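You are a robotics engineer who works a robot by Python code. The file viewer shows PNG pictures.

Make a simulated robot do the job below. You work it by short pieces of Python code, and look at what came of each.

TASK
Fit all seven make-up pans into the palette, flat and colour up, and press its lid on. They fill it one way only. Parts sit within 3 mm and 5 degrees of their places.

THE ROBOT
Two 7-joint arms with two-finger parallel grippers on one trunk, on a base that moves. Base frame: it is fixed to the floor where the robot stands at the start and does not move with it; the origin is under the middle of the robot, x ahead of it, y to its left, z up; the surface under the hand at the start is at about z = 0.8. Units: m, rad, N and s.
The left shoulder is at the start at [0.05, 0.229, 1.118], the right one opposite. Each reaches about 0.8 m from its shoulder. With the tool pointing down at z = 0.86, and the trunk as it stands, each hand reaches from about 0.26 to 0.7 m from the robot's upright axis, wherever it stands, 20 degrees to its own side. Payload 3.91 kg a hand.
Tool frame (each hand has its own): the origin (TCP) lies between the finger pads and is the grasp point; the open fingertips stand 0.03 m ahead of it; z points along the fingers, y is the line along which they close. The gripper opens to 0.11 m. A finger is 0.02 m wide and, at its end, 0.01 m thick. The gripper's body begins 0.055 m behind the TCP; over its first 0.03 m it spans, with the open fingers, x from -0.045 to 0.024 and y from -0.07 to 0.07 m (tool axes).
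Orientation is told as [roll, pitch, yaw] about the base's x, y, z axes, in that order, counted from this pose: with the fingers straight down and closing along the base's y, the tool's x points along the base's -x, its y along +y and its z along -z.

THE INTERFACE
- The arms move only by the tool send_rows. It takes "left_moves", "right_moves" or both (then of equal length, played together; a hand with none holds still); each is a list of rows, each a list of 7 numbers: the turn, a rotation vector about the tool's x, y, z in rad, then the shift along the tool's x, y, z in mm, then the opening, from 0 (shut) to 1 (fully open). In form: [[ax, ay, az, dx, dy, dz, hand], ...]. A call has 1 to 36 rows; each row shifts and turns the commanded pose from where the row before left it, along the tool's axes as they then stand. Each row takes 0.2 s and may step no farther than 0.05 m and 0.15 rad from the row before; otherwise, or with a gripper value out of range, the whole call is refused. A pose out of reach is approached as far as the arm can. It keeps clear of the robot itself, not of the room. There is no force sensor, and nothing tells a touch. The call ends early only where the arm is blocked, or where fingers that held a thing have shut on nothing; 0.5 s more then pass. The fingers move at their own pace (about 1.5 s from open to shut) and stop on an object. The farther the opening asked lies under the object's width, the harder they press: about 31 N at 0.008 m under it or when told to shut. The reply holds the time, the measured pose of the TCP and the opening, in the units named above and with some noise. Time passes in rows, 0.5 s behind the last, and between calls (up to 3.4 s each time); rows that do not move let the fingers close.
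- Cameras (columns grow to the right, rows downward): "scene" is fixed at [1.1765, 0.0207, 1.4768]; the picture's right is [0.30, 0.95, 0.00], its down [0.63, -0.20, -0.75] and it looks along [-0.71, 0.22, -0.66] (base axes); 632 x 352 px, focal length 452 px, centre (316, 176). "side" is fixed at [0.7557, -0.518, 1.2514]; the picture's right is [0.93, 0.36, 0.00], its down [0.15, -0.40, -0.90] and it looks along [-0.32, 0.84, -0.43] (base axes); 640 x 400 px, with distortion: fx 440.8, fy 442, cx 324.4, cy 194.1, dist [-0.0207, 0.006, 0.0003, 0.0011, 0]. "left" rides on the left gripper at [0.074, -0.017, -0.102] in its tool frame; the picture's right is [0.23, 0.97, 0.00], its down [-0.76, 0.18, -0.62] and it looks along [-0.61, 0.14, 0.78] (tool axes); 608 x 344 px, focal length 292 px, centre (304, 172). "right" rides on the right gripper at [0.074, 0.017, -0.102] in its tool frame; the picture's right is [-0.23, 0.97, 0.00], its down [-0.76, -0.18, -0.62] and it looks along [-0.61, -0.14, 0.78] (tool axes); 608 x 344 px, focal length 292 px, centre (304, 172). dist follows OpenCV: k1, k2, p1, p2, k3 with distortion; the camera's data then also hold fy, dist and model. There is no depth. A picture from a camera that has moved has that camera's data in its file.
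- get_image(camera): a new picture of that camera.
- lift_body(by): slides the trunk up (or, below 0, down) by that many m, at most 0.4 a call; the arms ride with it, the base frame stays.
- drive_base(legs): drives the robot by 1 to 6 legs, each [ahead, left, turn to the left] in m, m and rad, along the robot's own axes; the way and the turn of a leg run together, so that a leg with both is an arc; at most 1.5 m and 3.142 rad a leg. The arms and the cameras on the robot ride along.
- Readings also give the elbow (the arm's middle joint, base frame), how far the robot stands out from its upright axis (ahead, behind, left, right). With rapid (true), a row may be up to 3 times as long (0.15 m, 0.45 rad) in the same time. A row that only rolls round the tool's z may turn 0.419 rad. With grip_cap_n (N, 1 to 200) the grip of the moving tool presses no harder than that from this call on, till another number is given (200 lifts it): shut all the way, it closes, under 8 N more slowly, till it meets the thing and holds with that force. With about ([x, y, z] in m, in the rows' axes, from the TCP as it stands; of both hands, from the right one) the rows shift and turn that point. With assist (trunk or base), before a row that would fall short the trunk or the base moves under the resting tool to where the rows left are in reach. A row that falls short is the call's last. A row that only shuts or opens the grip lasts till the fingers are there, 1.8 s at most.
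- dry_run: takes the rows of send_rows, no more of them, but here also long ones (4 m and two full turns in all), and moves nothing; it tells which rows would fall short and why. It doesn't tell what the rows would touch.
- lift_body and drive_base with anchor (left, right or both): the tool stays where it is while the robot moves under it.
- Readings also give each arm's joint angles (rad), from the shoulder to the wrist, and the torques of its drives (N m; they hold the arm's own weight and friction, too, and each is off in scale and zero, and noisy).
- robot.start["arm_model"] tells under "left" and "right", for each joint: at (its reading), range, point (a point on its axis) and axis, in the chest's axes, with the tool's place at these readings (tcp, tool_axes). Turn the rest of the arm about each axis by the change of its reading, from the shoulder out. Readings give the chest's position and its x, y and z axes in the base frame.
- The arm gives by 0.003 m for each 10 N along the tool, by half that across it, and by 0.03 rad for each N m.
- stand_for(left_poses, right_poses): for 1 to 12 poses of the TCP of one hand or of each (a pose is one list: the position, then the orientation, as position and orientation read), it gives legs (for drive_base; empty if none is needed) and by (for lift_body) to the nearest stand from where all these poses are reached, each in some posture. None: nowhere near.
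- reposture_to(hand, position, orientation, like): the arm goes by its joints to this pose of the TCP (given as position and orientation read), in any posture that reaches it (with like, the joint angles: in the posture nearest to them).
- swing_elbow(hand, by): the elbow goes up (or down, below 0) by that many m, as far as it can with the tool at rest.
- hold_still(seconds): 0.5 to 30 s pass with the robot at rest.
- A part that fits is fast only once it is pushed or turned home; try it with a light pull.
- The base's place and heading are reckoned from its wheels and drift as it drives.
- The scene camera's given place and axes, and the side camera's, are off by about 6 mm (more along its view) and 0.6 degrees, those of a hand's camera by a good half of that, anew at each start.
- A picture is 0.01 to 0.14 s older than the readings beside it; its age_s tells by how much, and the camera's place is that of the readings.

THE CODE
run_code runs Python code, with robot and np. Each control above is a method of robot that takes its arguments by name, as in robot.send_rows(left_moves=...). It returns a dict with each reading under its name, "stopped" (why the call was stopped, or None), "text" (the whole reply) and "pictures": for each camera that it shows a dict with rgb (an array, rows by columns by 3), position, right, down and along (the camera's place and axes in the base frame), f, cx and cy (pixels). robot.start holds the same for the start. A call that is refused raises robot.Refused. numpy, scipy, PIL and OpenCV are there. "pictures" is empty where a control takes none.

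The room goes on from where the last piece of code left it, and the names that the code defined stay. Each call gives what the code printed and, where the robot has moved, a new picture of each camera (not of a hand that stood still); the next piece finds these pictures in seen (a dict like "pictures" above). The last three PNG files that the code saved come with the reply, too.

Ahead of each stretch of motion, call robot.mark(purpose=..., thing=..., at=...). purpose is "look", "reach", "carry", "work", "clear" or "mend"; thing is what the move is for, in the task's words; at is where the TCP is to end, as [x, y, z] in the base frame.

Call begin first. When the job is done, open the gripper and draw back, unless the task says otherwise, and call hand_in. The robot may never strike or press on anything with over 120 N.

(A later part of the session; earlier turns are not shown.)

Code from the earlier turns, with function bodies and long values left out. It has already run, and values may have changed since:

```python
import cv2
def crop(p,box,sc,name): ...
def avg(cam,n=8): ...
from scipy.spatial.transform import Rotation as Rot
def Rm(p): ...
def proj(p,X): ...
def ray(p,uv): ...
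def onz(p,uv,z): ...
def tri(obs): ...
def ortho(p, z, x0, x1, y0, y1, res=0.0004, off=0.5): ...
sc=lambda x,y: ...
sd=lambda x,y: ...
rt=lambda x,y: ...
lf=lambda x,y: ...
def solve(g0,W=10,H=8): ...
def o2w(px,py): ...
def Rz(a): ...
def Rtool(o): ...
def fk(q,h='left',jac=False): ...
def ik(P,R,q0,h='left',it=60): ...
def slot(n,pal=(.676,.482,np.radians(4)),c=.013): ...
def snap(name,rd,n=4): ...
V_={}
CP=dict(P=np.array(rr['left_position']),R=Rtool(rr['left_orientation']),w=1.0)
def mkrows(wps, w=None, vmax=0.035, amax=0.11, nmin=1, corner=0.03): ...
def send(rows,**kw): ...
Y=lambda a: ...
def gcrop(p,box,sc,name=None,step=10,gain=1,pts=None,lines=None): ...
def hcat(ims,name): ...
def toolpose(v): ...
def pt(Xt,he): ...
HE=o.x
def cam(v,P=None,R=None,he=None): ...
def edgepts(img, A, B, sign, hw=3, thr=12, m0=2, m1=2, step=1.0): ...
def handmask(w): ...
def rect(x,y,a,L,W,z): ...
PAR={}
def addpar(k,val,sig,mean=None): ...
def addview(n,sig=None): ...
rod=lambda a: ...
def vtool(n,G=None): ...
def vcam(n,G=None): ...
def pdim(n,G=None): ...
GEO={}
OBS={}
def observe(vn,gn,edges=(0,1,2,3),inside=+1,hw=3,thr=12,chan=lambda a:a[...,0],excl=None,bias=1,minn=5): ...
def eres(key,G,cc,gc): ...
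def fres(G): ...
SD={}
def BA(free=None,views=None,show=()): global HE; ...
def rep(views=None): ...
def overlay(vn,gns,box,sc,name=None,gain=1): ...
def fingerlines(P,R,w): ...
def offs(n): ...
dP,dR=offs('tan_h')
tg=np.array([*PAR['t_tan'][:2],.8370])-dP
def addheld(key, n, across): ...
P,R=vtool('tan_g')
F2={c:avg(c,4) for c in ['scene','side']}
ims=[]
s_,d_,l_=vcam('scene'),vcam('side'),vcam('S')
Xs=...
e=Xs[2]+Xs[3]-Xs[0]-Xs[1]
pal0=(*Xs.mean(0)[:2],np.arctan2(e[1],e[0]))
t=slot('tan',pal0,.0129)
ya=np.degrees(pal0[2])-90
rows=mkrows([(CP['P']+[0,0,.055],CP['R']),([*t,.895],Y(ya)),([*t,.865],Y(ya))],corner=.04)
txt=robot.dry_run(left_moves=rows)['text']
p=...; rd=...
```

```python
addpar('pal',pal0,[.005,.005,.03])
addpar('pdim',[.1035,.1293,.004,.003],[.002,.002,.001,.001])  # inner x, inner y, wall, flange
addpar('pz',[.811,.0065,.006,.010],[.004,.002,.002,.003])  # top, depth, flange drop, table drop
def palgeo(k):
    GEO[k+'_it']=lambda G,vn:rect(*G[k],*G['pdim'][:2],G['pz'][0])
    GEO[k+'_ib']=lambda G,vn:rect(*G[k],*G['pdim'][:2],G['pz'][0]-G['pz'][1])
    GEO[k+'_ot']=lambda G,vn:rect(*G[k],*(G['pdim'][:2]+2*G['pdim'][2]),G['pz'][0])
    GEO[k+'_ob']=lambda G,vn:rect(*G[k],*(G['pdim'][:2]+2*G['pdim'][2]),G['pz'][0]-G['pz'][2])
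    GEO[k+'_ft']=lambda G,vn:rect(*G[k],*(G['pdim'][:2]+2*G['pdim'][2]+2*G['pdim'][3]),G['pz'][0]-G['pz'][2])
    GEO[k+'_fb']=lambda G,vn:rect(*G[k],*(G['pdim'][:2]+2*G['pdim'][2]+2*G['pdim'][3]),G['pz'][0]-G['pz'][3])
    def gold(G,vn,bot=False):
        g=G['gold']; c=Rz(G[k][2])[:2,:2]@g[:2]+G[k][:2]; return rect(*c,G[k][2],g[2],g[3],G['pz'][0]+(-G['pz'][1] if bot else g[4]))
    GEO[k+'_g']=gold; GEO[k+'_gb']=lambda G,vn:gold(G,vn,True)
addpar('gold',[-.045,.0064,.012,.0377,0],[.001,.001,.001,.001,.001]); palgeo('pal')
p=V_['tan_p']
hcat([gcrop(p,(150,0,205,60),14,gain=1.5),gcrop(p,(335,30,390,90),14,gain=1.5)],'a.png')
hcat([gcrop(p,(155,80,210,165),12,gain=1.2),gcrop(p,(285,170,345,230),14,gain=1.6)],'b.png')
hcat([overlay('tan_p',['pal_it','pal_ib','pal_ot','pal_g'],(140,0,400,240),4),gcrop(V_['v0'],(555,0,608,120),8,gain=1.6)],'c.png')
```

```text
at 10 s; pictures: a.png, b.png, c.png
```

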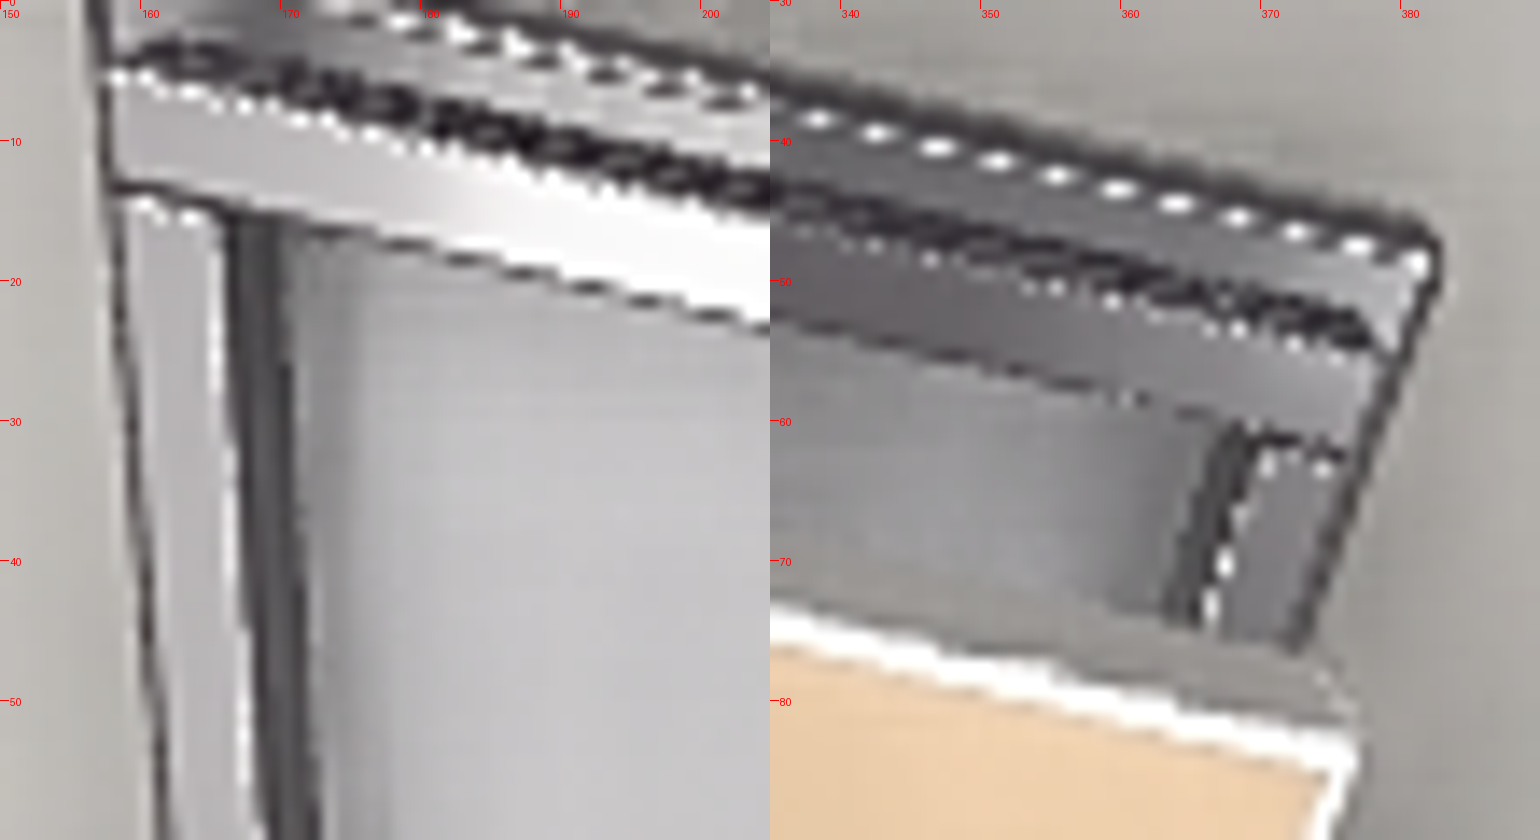

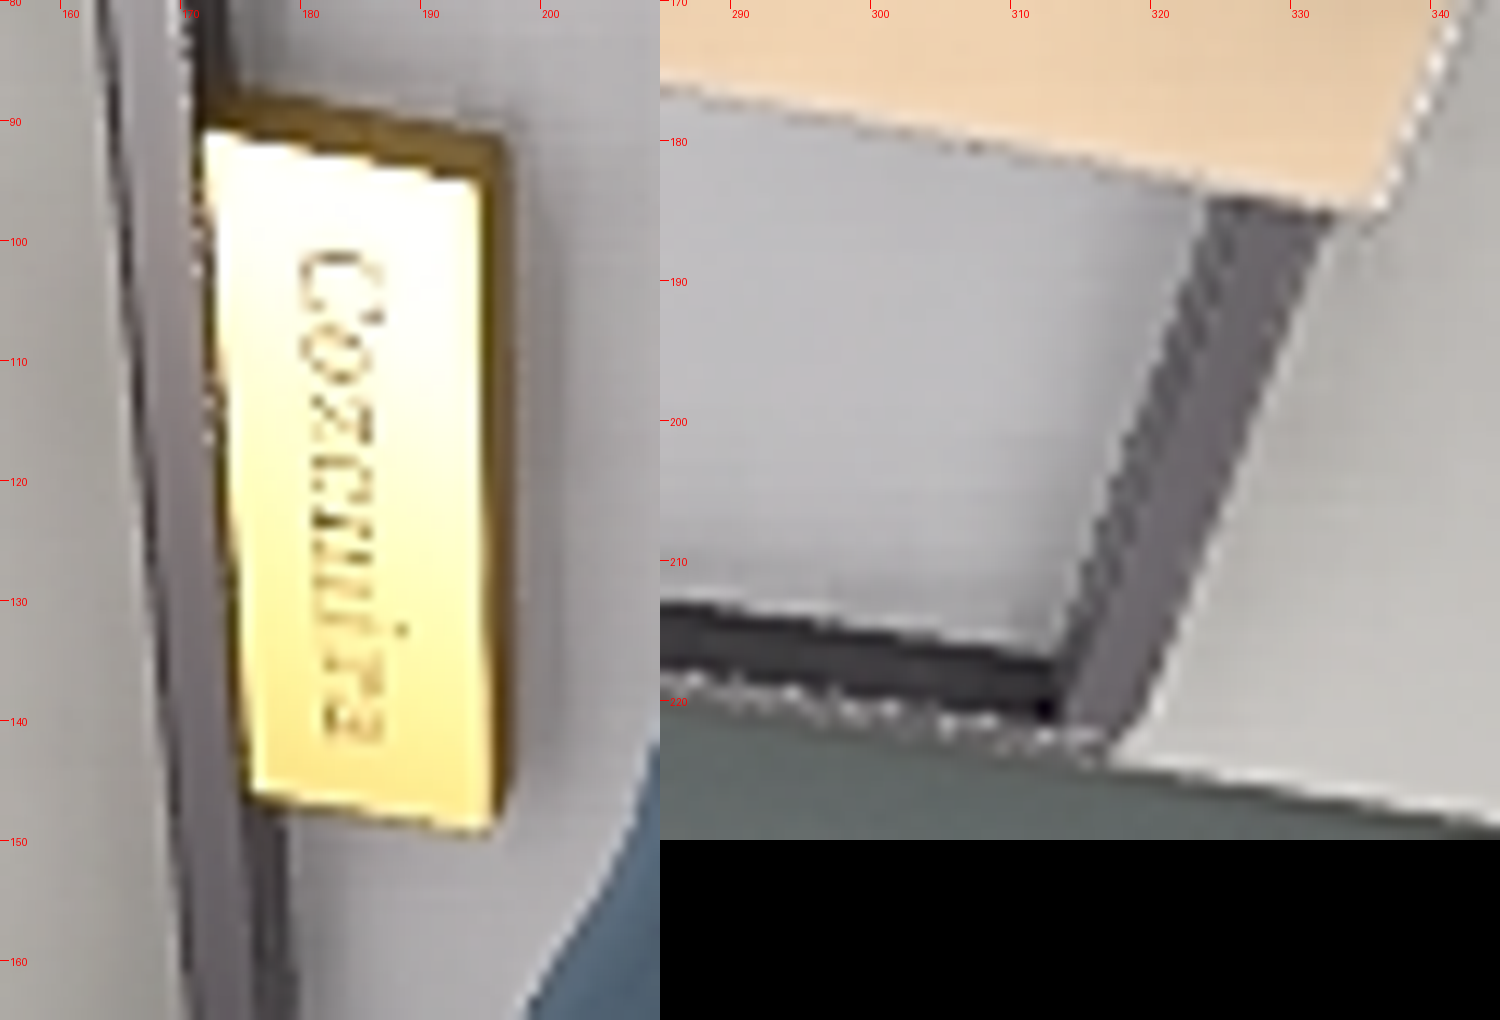

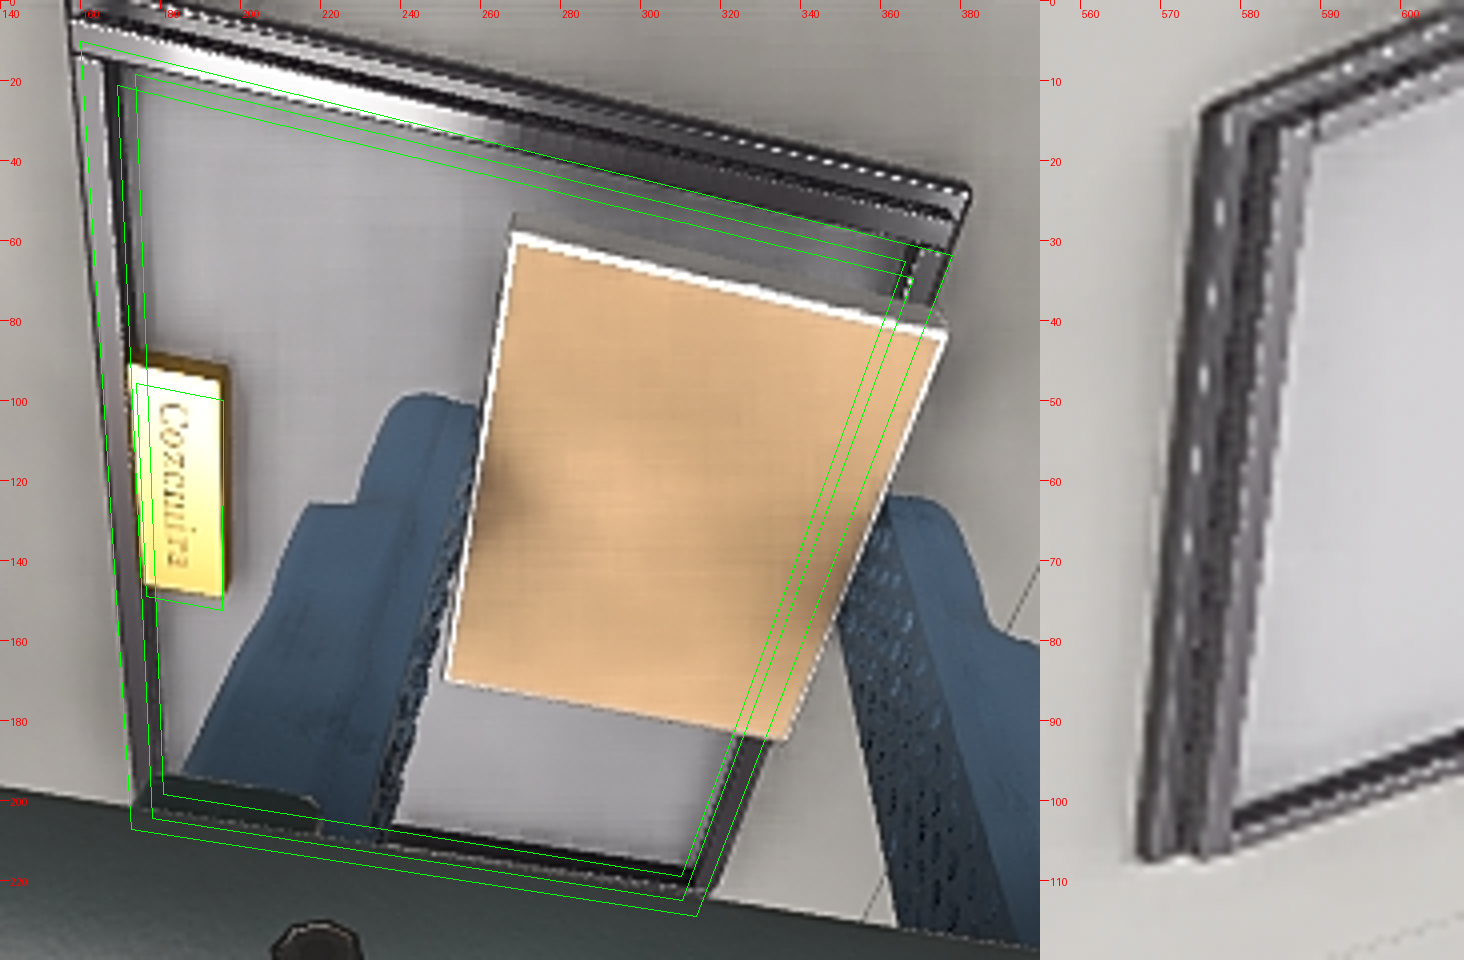

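```python
def man(vn,gn,e,pts,rep_=8): OBS[(vn,gn,e)]=(np.repeat(np.array(pts,float),rep_,0),0)
v='tan_p'
man(v,'pal_it',0,[(172,16.7),(204,23.6),(336,53.2),(365,59.8)]);man(v,'pal_ot',0,[(160,5),(204,15),(336,46),(376,55)])
man(v,'pal_ob',0,[(163,2.5),(204,12),(336,43),(376,52.3)]);man(v,'pal_ft',0,[(178,.8),(202,6.3),(338.5,38),(377,47)]);man(v,'pal_fb',0,[(185,0),(204,4.5),(336,35.4),(380,45.4)])
man(v,'pal_it',1,[(166,17),(169.3,59),(176.8,164)]);man(v,'pal_ib',1,[(170,18),(173,59),(179.8,164)]);man(v,'pal_ft',1,[(157.5,15),(161,59),(170.3,164)])
man(v,'pal_it',3,[(369.6,62),(365.8,74),(313.6,220)]);man(v,'pal_ib',3,[(367,61),(363.2,73),(324,185),(313.4,216)]);man(v,'pal_ft',3,[(377.6,62),(373.3,76),(333,186),(319.5,221)])
man(v,'pal_ib',2,[(286,213),(312,217)]);man(v,'pal_it',2,[(286,217.6),(312,221.6)])
g=[(194.9,95),(171.5,90.5),(175.8,146.3),(196,149.8)]
for e in range(4): man(v,'pal_g',e,[g[e],g[(e+1)%4]])
man(v,'pal_gb',0,[(175,87),(197,91.3)],3);man(v,'pal_gb',3,[(197.6,93),(198,146)],3)
v='v0'
man(v,'pal_fb',2,[(575,15),(567,106)]);man(v,'pal_it',2,[(589,17),(579,100)]);man(v,'pal_it',1,[(590,16),(607,9)]);man(v,'pal_fb',1,[(576,13),(606,.5)]);man(v,'pal_ib',3,[(580,100),(607,91.3)]);man(v,'pal_it',3,[(580,103),(607,94.3)]);man(v,'pal_ot',3,[(580,106),(607,97)])
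PAR['h_tan'][:3]=[.0014,0,.0255]
def heldmask(vn,key):
    c=vcam(vn); m=np.zeros((344,608),np.uint8); X=np.vstack([GEO[key](PAR,vn),GEO[key](PAR,vn,.0075)])
    cv2.fillConvexPoly(m,cv2.convexHull(np.round(proj(c,X)-.5).astype(np.int32)),1); return cv2.dilate(m,np.ones((7,7),np.uint8))
observe('tan_g','h_tan',hw=2)
BA(show=['pal','pdim','pz','gold'])
gray=lambda a:a.mean(-1)
ex=heldmask('tan_p','h_tan'); ex[84:153,168:203]=1
observe('tan_p','pal_ib',(1,2,3),1,1.5,chan=gray,excl=ex);observe('tan_p','pal_g',hw=1.5);observe('tan_p','pal_fb',(0,),-1,1.5,chan=gray,excl=ex)
observe('v0','pal_fb',(1,2),-1,1.5,chan=gray);observe('v0','pal_it',(1,2),1,1.5,chan=gray);observe('v0','pal_ib',(3,),1,1.5,chan=gray)
for hw in(2,1.2):
    observe('scene','pal_fb',(2,3),-1,hw,chan=gray);observe('scene','pal_ib',(0,1),1,hw,chan=gray);observe('scene','pal_ot',(0,1),-1,hw,chan=gray)
    observe('side','pal_fb',(2,),-1,hw,chan=gray);observe('side','pal_ib',(0,),1,hw,chan=gray);observe('side','pal_it',(3,),1,hw,chan=gray)
    observe('S','pal_fb',(1,),-1,hw,chan=gray)
    print(BA(show=['he','fin','cell','ztray','bias','pal','pdim','pz','gold','h_tan','v_tan_p']))
rep(['tan_p']); print(offs('tan_p'))
print(np.abs(V_['tan_p']['rgbf']-V_['tan_g']['rgbf'])[60:180,255:370].mean())
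observe('tan_p','h_tan',hw=2,chan=lambda a:a[...,0]); rep(['tan_p'])
overlay('tan_p',['pal_it','pal_ib','pal_ot','pal_g','pal_fb','h_tan'],(140,0,400,240),5,'a.png')
```

```text
pal [673.75 481.49  68.96] +- [0.39 0.48 1.43]
pdim [104.83 130.67   3.78   2.57] +- [0.24 0.35 0.09 0.09]
pz [809.64   5.2    5.41   9.56] +- [0.74 0.18 0.22 0.31]
gold [-45.83   6.4   12.88  38.89  -0.02] +- [0.15 0.2  0.14 0.22 0.31]
he [ 2.31 -2.66 -2.46  3.04 -0.84  1.57] +- [0.46 0.24 0.75 1.47 1.19 0.99]
fin [ 9.58  1.96 30.02] +- [0.1  0.51 0.2 ]
cell [12.88  0.82] +- [0.06 0.28]
ztray [811.22] +- [0.78]
bias [322.78] +- [60.29]
pal [673.89 481.83  70.06] +- [0.39 0.46 1.42]
pdim [104.13 129.87   3.76   2.57] +- [0.22 0.34 0.09 0.09]
pz [810.46   5.68   5.39  11.71] +- [0.73 0.25 0.22 0.32]
gold [-45.4    6.63  12.12  37.66   0.23] +- [0.15 0.24 0.15 0.24 0.33]
h_tan [ 1.08  0.01 26.   -0.3  -8.3  -0.  ] +- [0.43 0.15 0.79 3.72 4.8  2.81]
v_tan_p [ 0.11 -0.27  0.08 -0.38 -0.05 -0.02] +- [0.35 0.38 0.33 0.77 0.79 0.78]
110.40030001745652
he [ 2.3  -2.67 -2.49  2.92 -0.89  1.5 ] +- [0.46 0.24 0.75 1.47 1.19 0.99]
fin [ 9.58  1.97 30.02] +- [0.1  0.51 0.2 ]
cell [12.88  0.77] +- [0.06 0.28]
ztray [811.22] +- [0.78]
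bias [306.49] +- [60.04]
pal [673.89 481.84  70.06] +- [0.39 0.46 1.42]
pdim [104.15 129.89   3.77   2.57] +- [0.22 0.34 0.09 0.09]
pz [810.47   5.69   5.4   11.67] +- [0.73 0.25 0.22 0.32]
gold [-45.41   6.62  12.14  37.69   0.2 ] +- [0.15 0.24 0.15 0.24 0.33]
h_tan [ 1.07  0.01 26.02 -0.3  -8.41  0.05] +- [0.43 0.15 0.79 3.72 4.8  2.81]
v_tan_p [ 0.11 -0.26  0.09 -0.39 -0.05 -0.01] +- [0.35 0.38 0.33 0.77 0.79 0.78]
109.69546156444393
('tan_p', 'pal_it', 0) 32 med -0.06 sd 0.26
('tan_p', 'pal_ot', 0) 32 med 0.08 sd 0.22
('tan_p', 'pal_ob', 0) 32 med -0.06 sd 0.22
('tan_p', 'pal_ft', 0) 32 med 0.07 sd 0.17
('tan_p', 'pal_it', 1) 24 med 0.04 sd 0.21
('tan_p', 'pal_ft', 1) 24 med 0.01 sd 0.14
('tan_p', 'pal_it', 3) 24 med -0.11 sd 0.34
('tan_p', 'pal_ft', 3) 32 med -0.08 sd 0.44
('tan_p', 'pal_it', 2) 16 med 0.05 sd 0.13
('tan_p', 'pal_gb', 0) 6 med 0.03 sd 0.00
('tan_p', 'pal_gb', 3) 6 med -0.07 sd 0.12
('tan_p', 'pal_ib', 1) 85 med 0.04 sd 0.27
('tan_p', 'pal_ib', 3) 40 med 0.12 sd 0.24
('tan_p', 'pal_g', 0) 20 med 0.02 sd 0.20
('tan_p', 'pal_g', 1) 52 med -0.03 sd 0.24
('tan_p', 'pal_g', 2) 16 med -0.01 sd 0.22
('tan_p', 'pal_g', 3) 46 med 0.11 sd 0.22
('tan_p', 'pal_fb', 0) 185 med 0.15 sd 0.29
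(array([-0.0014,  0.002 , -0.0008]), array([-0.0003, -0.0039,  0.0011]))
36.97099033816425
('tan_p', 'pal_it', 0) 32 med -0.06 sd 0.26
('tan_p', 'pal_ot', 0) 32 med 0.08 sd 0.22
('tan_p', 'pal_ob', 0) 32 med -0.06 sd 0.22
('tan_p', 'pal_ft', 0) 32 med 0.07 sd 0.17
('tan_p', 'pal_it', 1) 24 med 0.04 sd 0.21
('tan_p', 'pal_ft', 1) 24 med 0.01 sd 0.14
('tan_p', 'pal_it', 3) 24 med -0.11 sd 0.34
('tan_p', 'pal_ft', 3) 32 med -0.08 sd 0.44
('tan_p', 'pal_it', 2) 16 med 0.05 sd 0.13
('tan_p', 'pal_gb', 0) 6 med 0.03 sd 0.00
('tan_p', 'pal_gb', 3) 6 med -0.07 sd 0.12
('tan_p', 'pal_ib', 1) 85 med 0.04 sd 0.27
('tan_p', 'pal_ib', 3) 40 med 0.12 sd 0.24
('tan_p', 'pal_g', 0) 20 med 0.02 sd 0.20
('tan_p', 'pal_g', 1) 52 med -0.03 sd 0.24
('tan_p', 'pal_g', 2) 16 med -0.01 sd 0.22
('tan_p', 'pal_g', 3) 46 med 0.11 sd 0.22
('tan_p', 'pal_fb', 0) 185 med 0.15 sd 0.29
('tan_p', 'h_tan', 0) 56 med 0.11 sd 0.30
('tan_p', 'h_tan', 1) 83 med 0.01 sd 0.27
('tan_p', 'h_tan', 2) 38 med 0.16 sd 0.19
('tan_p', 'h_tan', 3) 109 med 0.51 sd 0.32
at 10 s; pictures: a.png
```

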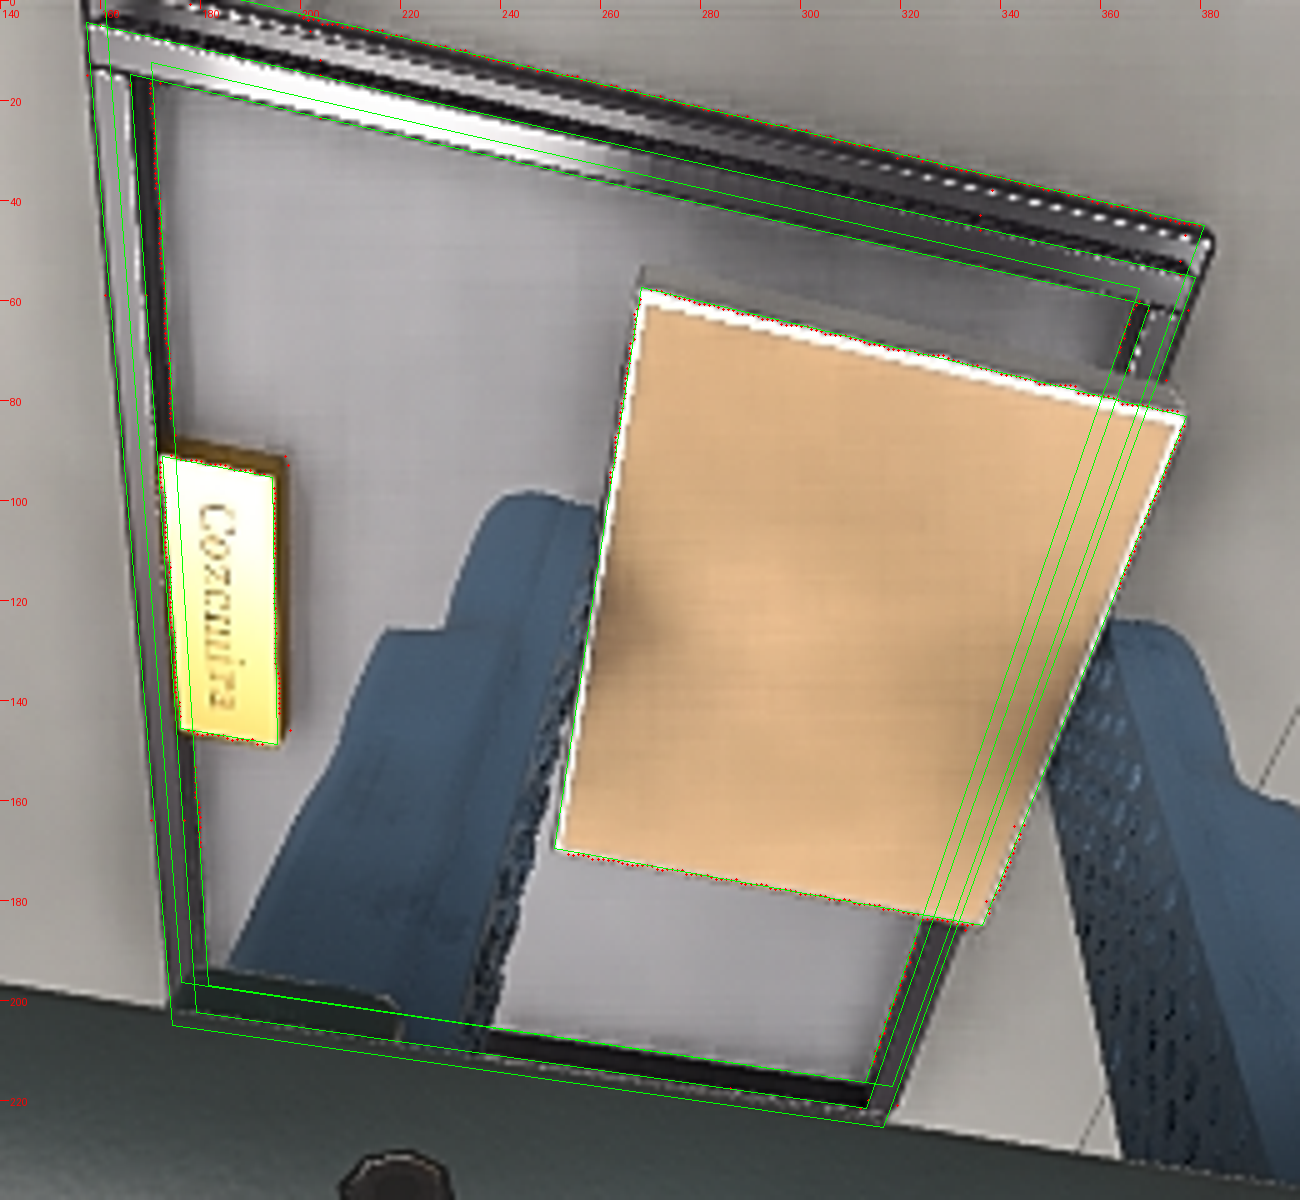

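```python
for e in range(4): OBS.pop(('tan_p','h_tan',e),None)
man('tan_p','pal_ib',2,[(286,213),(312,217)])
def err(vn,n,hk,pk='pal',shift=(0,0)):
    X=GEO[hk](PAR,vn); c=X.mean(0); e=X[0]-X[1]+X[3]-X[2]; a=np.arctan2(e[1],e[0]); pl=PAR[pk]
    da=(pl[2]-a+np.pi/4)%(np.pi/2)-np.pi/4
    t=slot(n,pl,PAR['cell'][0])+Rz(pl[2])[:2,:2]@np.array(shift)/1000
    P,R=vtool(vn); nz=np.cross(X[0]-X[1],X[0]-X[3]); nz/=np.linalg.norm(nz)*np.sign(nz[2])
    print(vn,'to go mm',np.round((t-c[:2])*1000,2),'deg %.2f'%np.degrees(da),'tips over wall %.1f'%((P[2]-.03-PAR['pz'][0])*1000),'top over wall %.1f'%((c[2]-PAR['pz'][0])*1000),'normal',nz,'offs',*offs(vn))
    return t-c[:2],da,P[2]-.03-PAR['pz'][0]
dxy,da,h=err('tan_p','tan','h_tan',shift=(.1,.1))
rd=send(mkrows([(CP['P']+[*dxy,-(h-.005)],Rz(da)@CP['R'])],vmax=.012)); p=snap('tan_q',rd); addview('tan_q')
gcrop(p,(100,0,420,240),5,'a.png',20,1.3)
for n,v in V_.items():
    if 'q' in v:
        P,R=fk(v['q']); B=Rz(-.6065); print(n,B@P+[.0660,.0940,1.1181]-v['CP'],v['T0'][0]-v['CP'])
```

```text
tan_p to go mm [0.75 0.12] deg 1.00 tips over wall 23.8 top over wall 27.7 normal [-0.0047  0.0087  1.    ] offs [-0.0014  0.002  -0.0008] [-0.0003 -0.0039  0.0011]
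t 11.1 stopped None cmd [0.6987 0.5128 0.8462] [ 0.      0.     -1.5017] 
  meas [0.6983, 0.5139, 0.8461] [0.002, -0.001, -1.498] w 0.0509 
  q [-0.489, 1.33, 0.552, 1.14, 1.356, -1.525, -1.438] tq [3.72, 13.58, 5.61, 1.47, -0.11, 0.02, -0.03] chest [0.0666, 0.0946, 1.1181]
v0 [ 0.0006 -0.0005  0.0002] [ 0.0002  0.0001 -0.0003]
tan_h [ 0.0005  0.0009 -0.0012] [0.0002 0.0013 0.0001]
tan_g [ 0.0012 -0.0009 -0.0001] [ 0.0007 -0.0005  0.0006]
tan_p [-0.0011  0.0011  0.0004] [-0.0015  0.0022 -0.0008]
tan_q [0.0004 0.0004 0.0005] [-0.0001  0.0014 -0.0008]
at 11 s; pictures: scene, left, side, a.png
```

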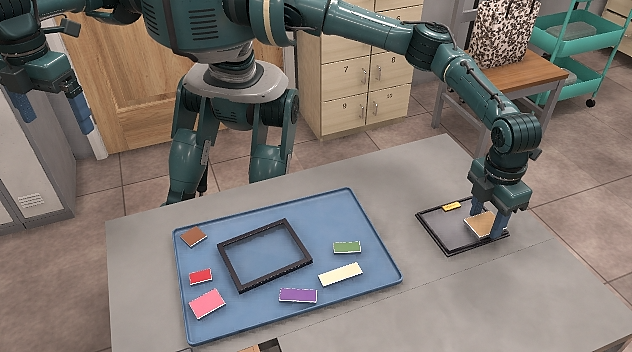

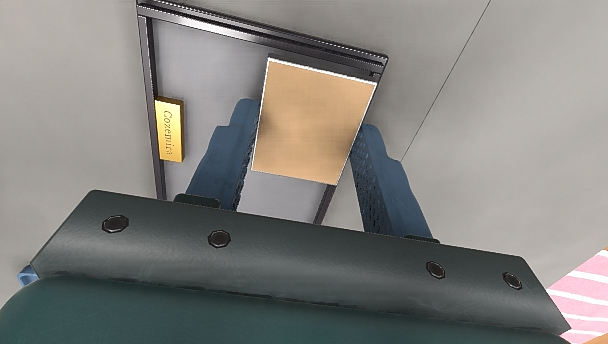

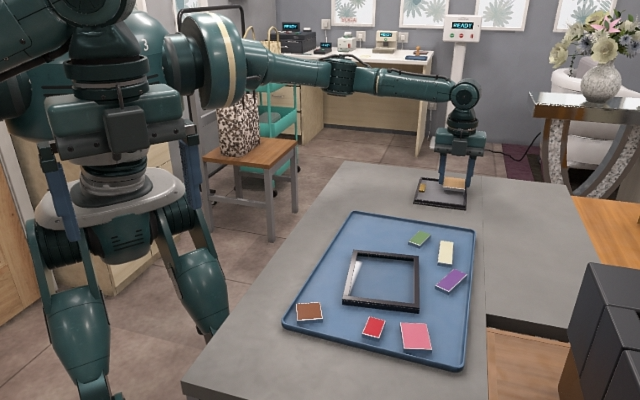

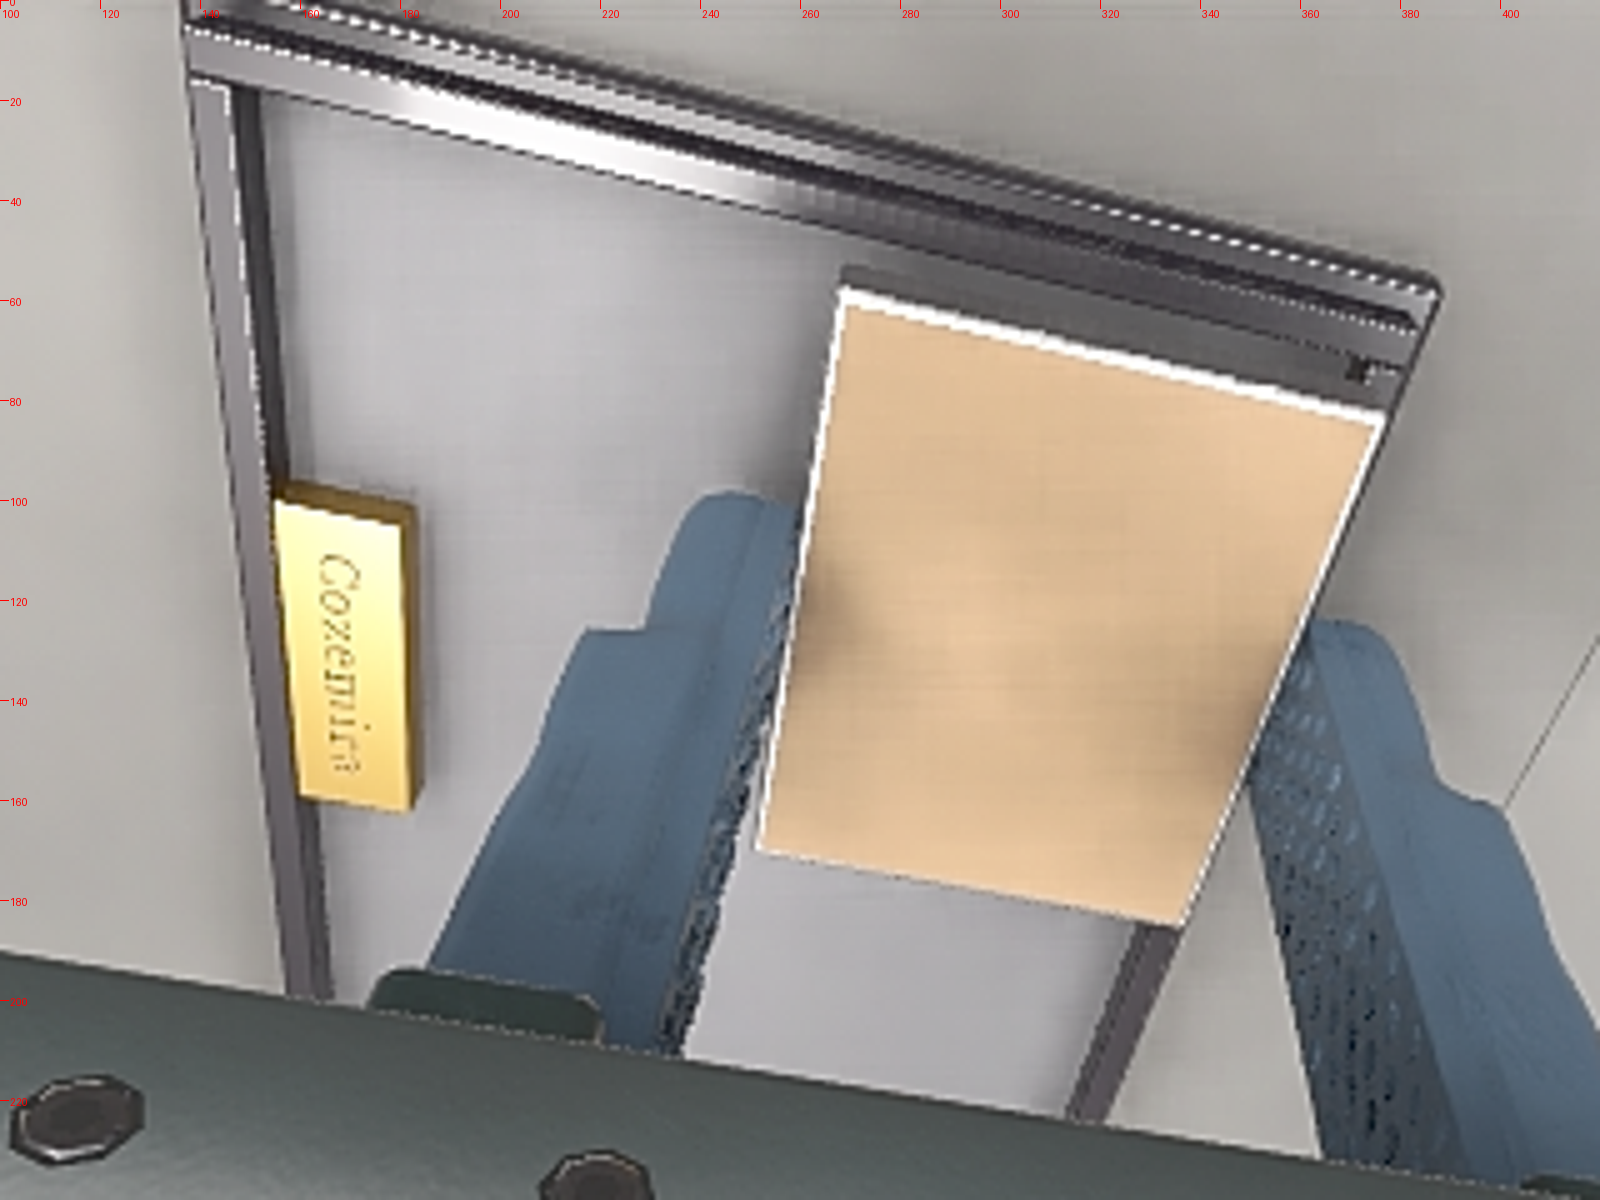

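```python
PLACED=[]
def polymask(vn,X,dil=7):
    m=np.zeros((344,608),np.uint8); cv2.fillConvexPoly(m,cv2.convexHull(np.round(proj(vcam(vn),X)-.5).astype(np.int32)),1); return cv2.dilate(m,np.ones((dil,dil),np.uint8))
def obspal(vn,hk=None,hw=1.5,pk='pal',inner=True):
    c=vcam(vn); ex=heldmask(vn,hk) if hk else np.zeros((344,608),np.uint8)
    observe(vn,pk+'_g',hw=hw,excl=ex,thr=20)
    for e in range(4):
        best=None
        for g in('_ot','_ft','_fb'):
            X=GEO[pk+g](PAR,vn); m=(X[e]+X[(e+1)%4])/2; out=m-X.mean(0); out/=np.linalg.norm(out)
            val=((m-c['position'])@out)/(c['position'][2]-m[2]); OBS.pop((vn,pk+g,e),None)
            if best is None or val>best[0]: best=(val,g)
        observe(vn,pk+best[1],(e,),-1,hw,chan=gray,excl=ex,thr=18)
        if inner and val>.12:
            e2=ex|polymask(vn,np.vstack([GEO[pk+'_g'](PAR,vn),GEO[pk+'_gb'](PAR,vn)]))
            for n in PLACED: X=GEO['p_'+n](PAR,vn); e2=e2|polymask(vn,np.vstack([X,X-[0,0,.007]]),9)
            observe(vn,pk+'_ib',(e,),1,hw,chan=gray,excl=e2)
def locate(vn,hk=None,pk='pal'):
    for hw in(4,1.5):
        obspal(vn,hk,hw,pk,inner=hw<2); BA(['v_'+vn],[vn])
locate('tan_q','h_tan')
print(BA(show=['he','fin','cell','ztray','bias','pal','pdim','pz','gold','h_tan','v_tan_q'])); rep(['tan_q'])
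err('tan_q','tan','h_tan',shift=(.1,.1))
GEO['hb']=lambda G,vn:GEO['h_tan'](G,vn,.007)
overlay('tan_q',['pal_it','pal_ib','pal_ot','pal_g','pal_fb','h_tan','hb'],(120,0,400,240),5,'a.png',1.3)
```

```text
he [ 2.3  -2.64 -2.61  2.52 -0.76  1.58] +- [0.46 0.23 0.75 1.36 1.13 0.94]
fin [ 9.59  2.03 30.02] +- [0.1  0.51 0.2 ]
cell [12.87  0.59] +- [0.06 0.27]
ztray [811.18] +- [0.77]
bias [245.73] +- [54.37]
pal [673.74 481.9   70.19] +- [0.31 0.42 1.26]
pdim [104.08 130.11   3.81   2.6 ] +- [0.2  0.32 0.09 0.09]
pz [810.36   5.42   5.19  11.37] +- [0.7  0.19 0.21 0.29]
gold [-45.36   6.83  12.17  37.71   0.39] +- [0.13 0.19 0.12 0.19 0.28]
h_tan [ 1.    0.03 26.13 -0.24 -9.    0.13] +- [0.43 0.15 0.78 3.72 4.79 2.8 ]
v_tan_q [ 0.18 -0.13  0.18 -0.14 -0.04 -0.07] +- [0.27 0.28 0.27 0.78 0.78 0.7 ]
121.7217814956747
('tan_q', 'pal_g', 0) 22 med 0.05 sd 0.18
('tan_q', 'pal_g', 1) 55 med 0.01 sd 0.21
('tan_q', 'pal_g', 2) 18 med -0.02 sd 0.20
('tan_q', 'pal_g', 3) 53 med 0.11 sd 0.21
('tan_q', 'pal_fb', 0) 200 med 0.06 sd 0.27
('tan_q', 'pal_ft', 1) 171 med 0.05 sd 0.22
('tan_q', 'pal_ib', 1) 80 med 0.07 sd 0.27
('tan_q', 'pal_ft', 3) 49 med 0.12 sd 0.15
('tan_q', 'pal_ib', 3) 29 med 0.20 sd 0.22
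tan_q to go mm [-1.55  0.86] deg -0.13 tips over wall 5.3 top over wall 9.1 normal [-0.003   0.0098  0.9999] offs [ 0.0001  0.0012 -0.0006] [-0.0008 -0.0021  0.0035]
at 11 s; pictures: a.png
```

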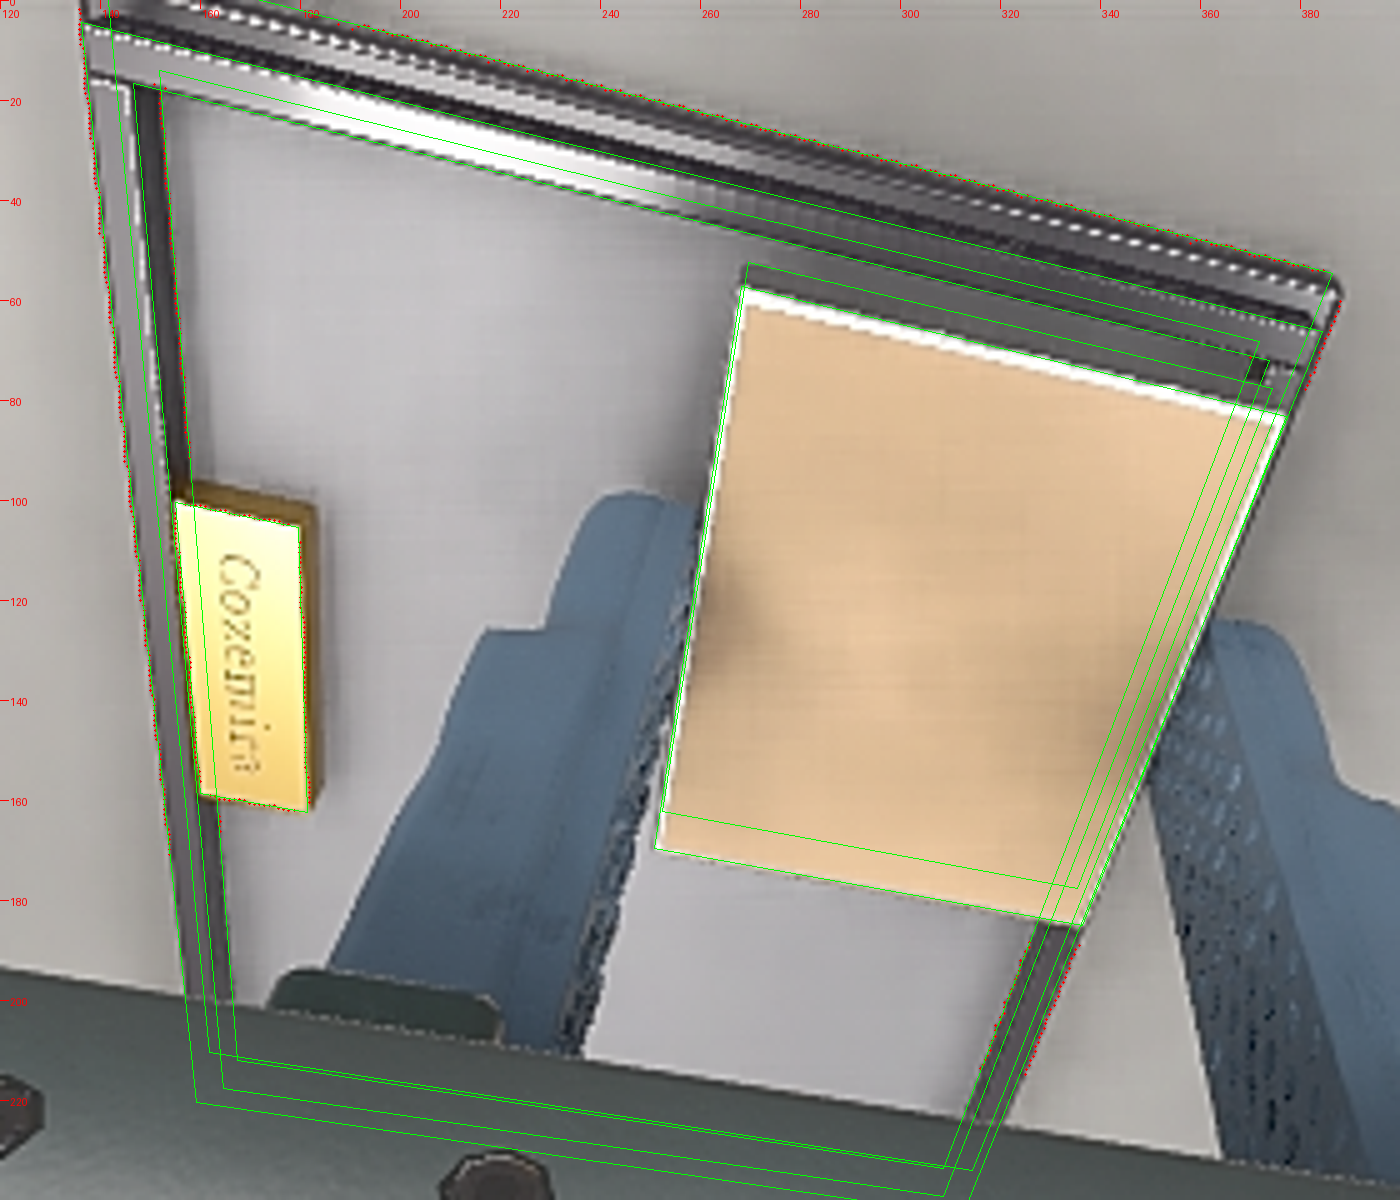

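```python
def step(name,n,hk,dxy,da,dz,shift=(0,0),nmin=1):
    rd=send(mkrows([(CP['P']+[*dxy,dz],Rz(da)@CP['R'])],vmax=.012,nmin=nmin)); snap(name,rd); addview(name); locate(name,hk)
    return err(name,n,hk,shift=shift)
dxy,da,h=err('tan_q','tan','h_tan')
dxy,da,h=step('tan_r','tan','h_tan',dxy,da,-.0012)
```

```text
tan_q to go mm [-1.64  0.76] deg -0.13 tips over wall 5.3 top over wall 9.1 normal [-0.003   0.0098  0.9999] offs [ 0.0001  0.0012 -0.0006] [-0.0008 -0.0021  0.0035]
t 11.8 stopped None cmd [0.6971 0.5136 0.845 ] [ 0.     0.    -1.504] 
  meas [0.697, 0.5139, 0.8451] [0.002, 0.001, -1.5] w 0.0509 
  q [-0.494, 1.319, 0.564, 1.147, 1.347, -1.529, -1.438] tq [3.72, 13.57, 5.39, 1.51, -0.09, -0.09, -0.02] chest [0.0666, 0.0945, 1.1181]
tan_r to go mm [-0.46  0.15] deg -0.07 tips over wall 3.0 top over wall 6.9 normal [-0.0026  0.0092  1.    ] offs [ 0.0005  0.0011 -0.0017] [-0.0003 -0.0017  0.0046]
at 12 s; pictures: scene, side
```

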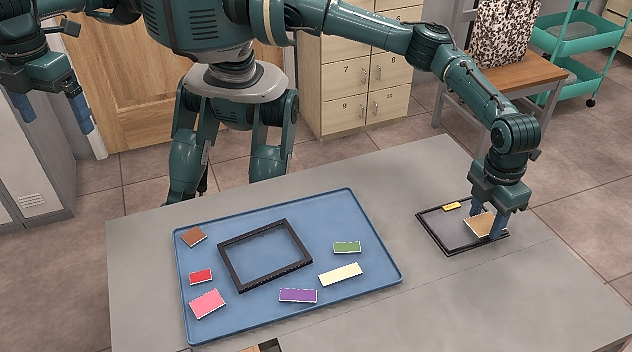

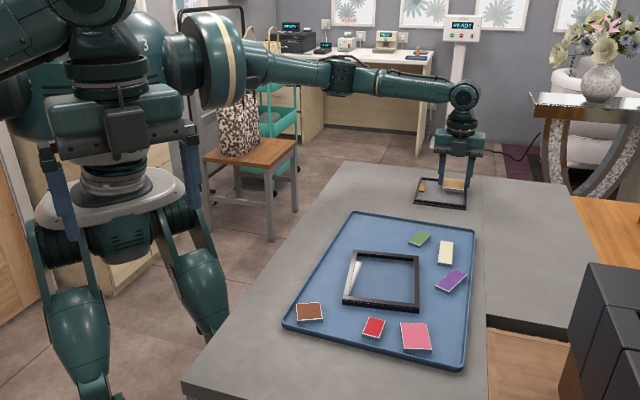

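```python
dxy,da,h=step('tan_s','tan','h_tan',dxy*[.9,0],0,-.0025)
print(PAR['v_tan_s'],SD['v_tan_s']); rep(['tan_s'])
overlay('tan_s',['pal_it','h_tan'],(220,30,400,220),6,'a.png',1.3)
```

```text
t 12.3 stopped None cmd [0.6967 0.5136 0.8425] [ 0.     0.    -1.504] 
  meas [0.6969, 0.5152, 0.8429] [0.0, 0.001, -1.5] w 0.0509 
  q [-0.489, 1.321, 0.548, 1.14, 1.351, -1.52, -1.442] tq [3.62, 13.46, 5.49, 1.41, -0.09, -0.11, 0.03] chest [0.0666, 0.0945, 1.1181]
tan_s to go mm [ 0.17 -0.38] deg 0.04 tips over wall 0.2 top over wall 4.1 normal [-0.0014  0.0087  1.    ] offs [ 0.0003  0.0016 -0.0019] [ 0.0003 -0.0005  0.0028]
[ 0.0005 -0.     -0.0015 -0.0001 -0.0005 -0.0005] [0.0001 0.0001 0.0001 0.0008 0.0008 0.0006]
('tan_s', 'pal_g', 0) 22 med 0.05 sd 0.20
('tan_s', 'pal_g', 1) 55 med -0.01 sd 0.21
('tan_s', 'pal_g', 2) 8 med -0.11 sd 0.21
('tan_s', 'pal_g', 3) 53 med -0.09 sd 0.21
('tan_s', 'pal_fb', 0) 230 med 0.14 sd 0.27
('tan_s', 'pal_ft', 1) 169 med 0.21 sd 0.29
('tan_s', 'pal_ib', 1) 77 med -0.01 sd 0.22
('tan_s', 'pal_ft', 3) 100 med 0.19 sd 0.15
('tan_s', 'pal_ib', 3) 28 med 0.10 sd 0.19
at 12 s; pictures: scene, left, side, a.png
```

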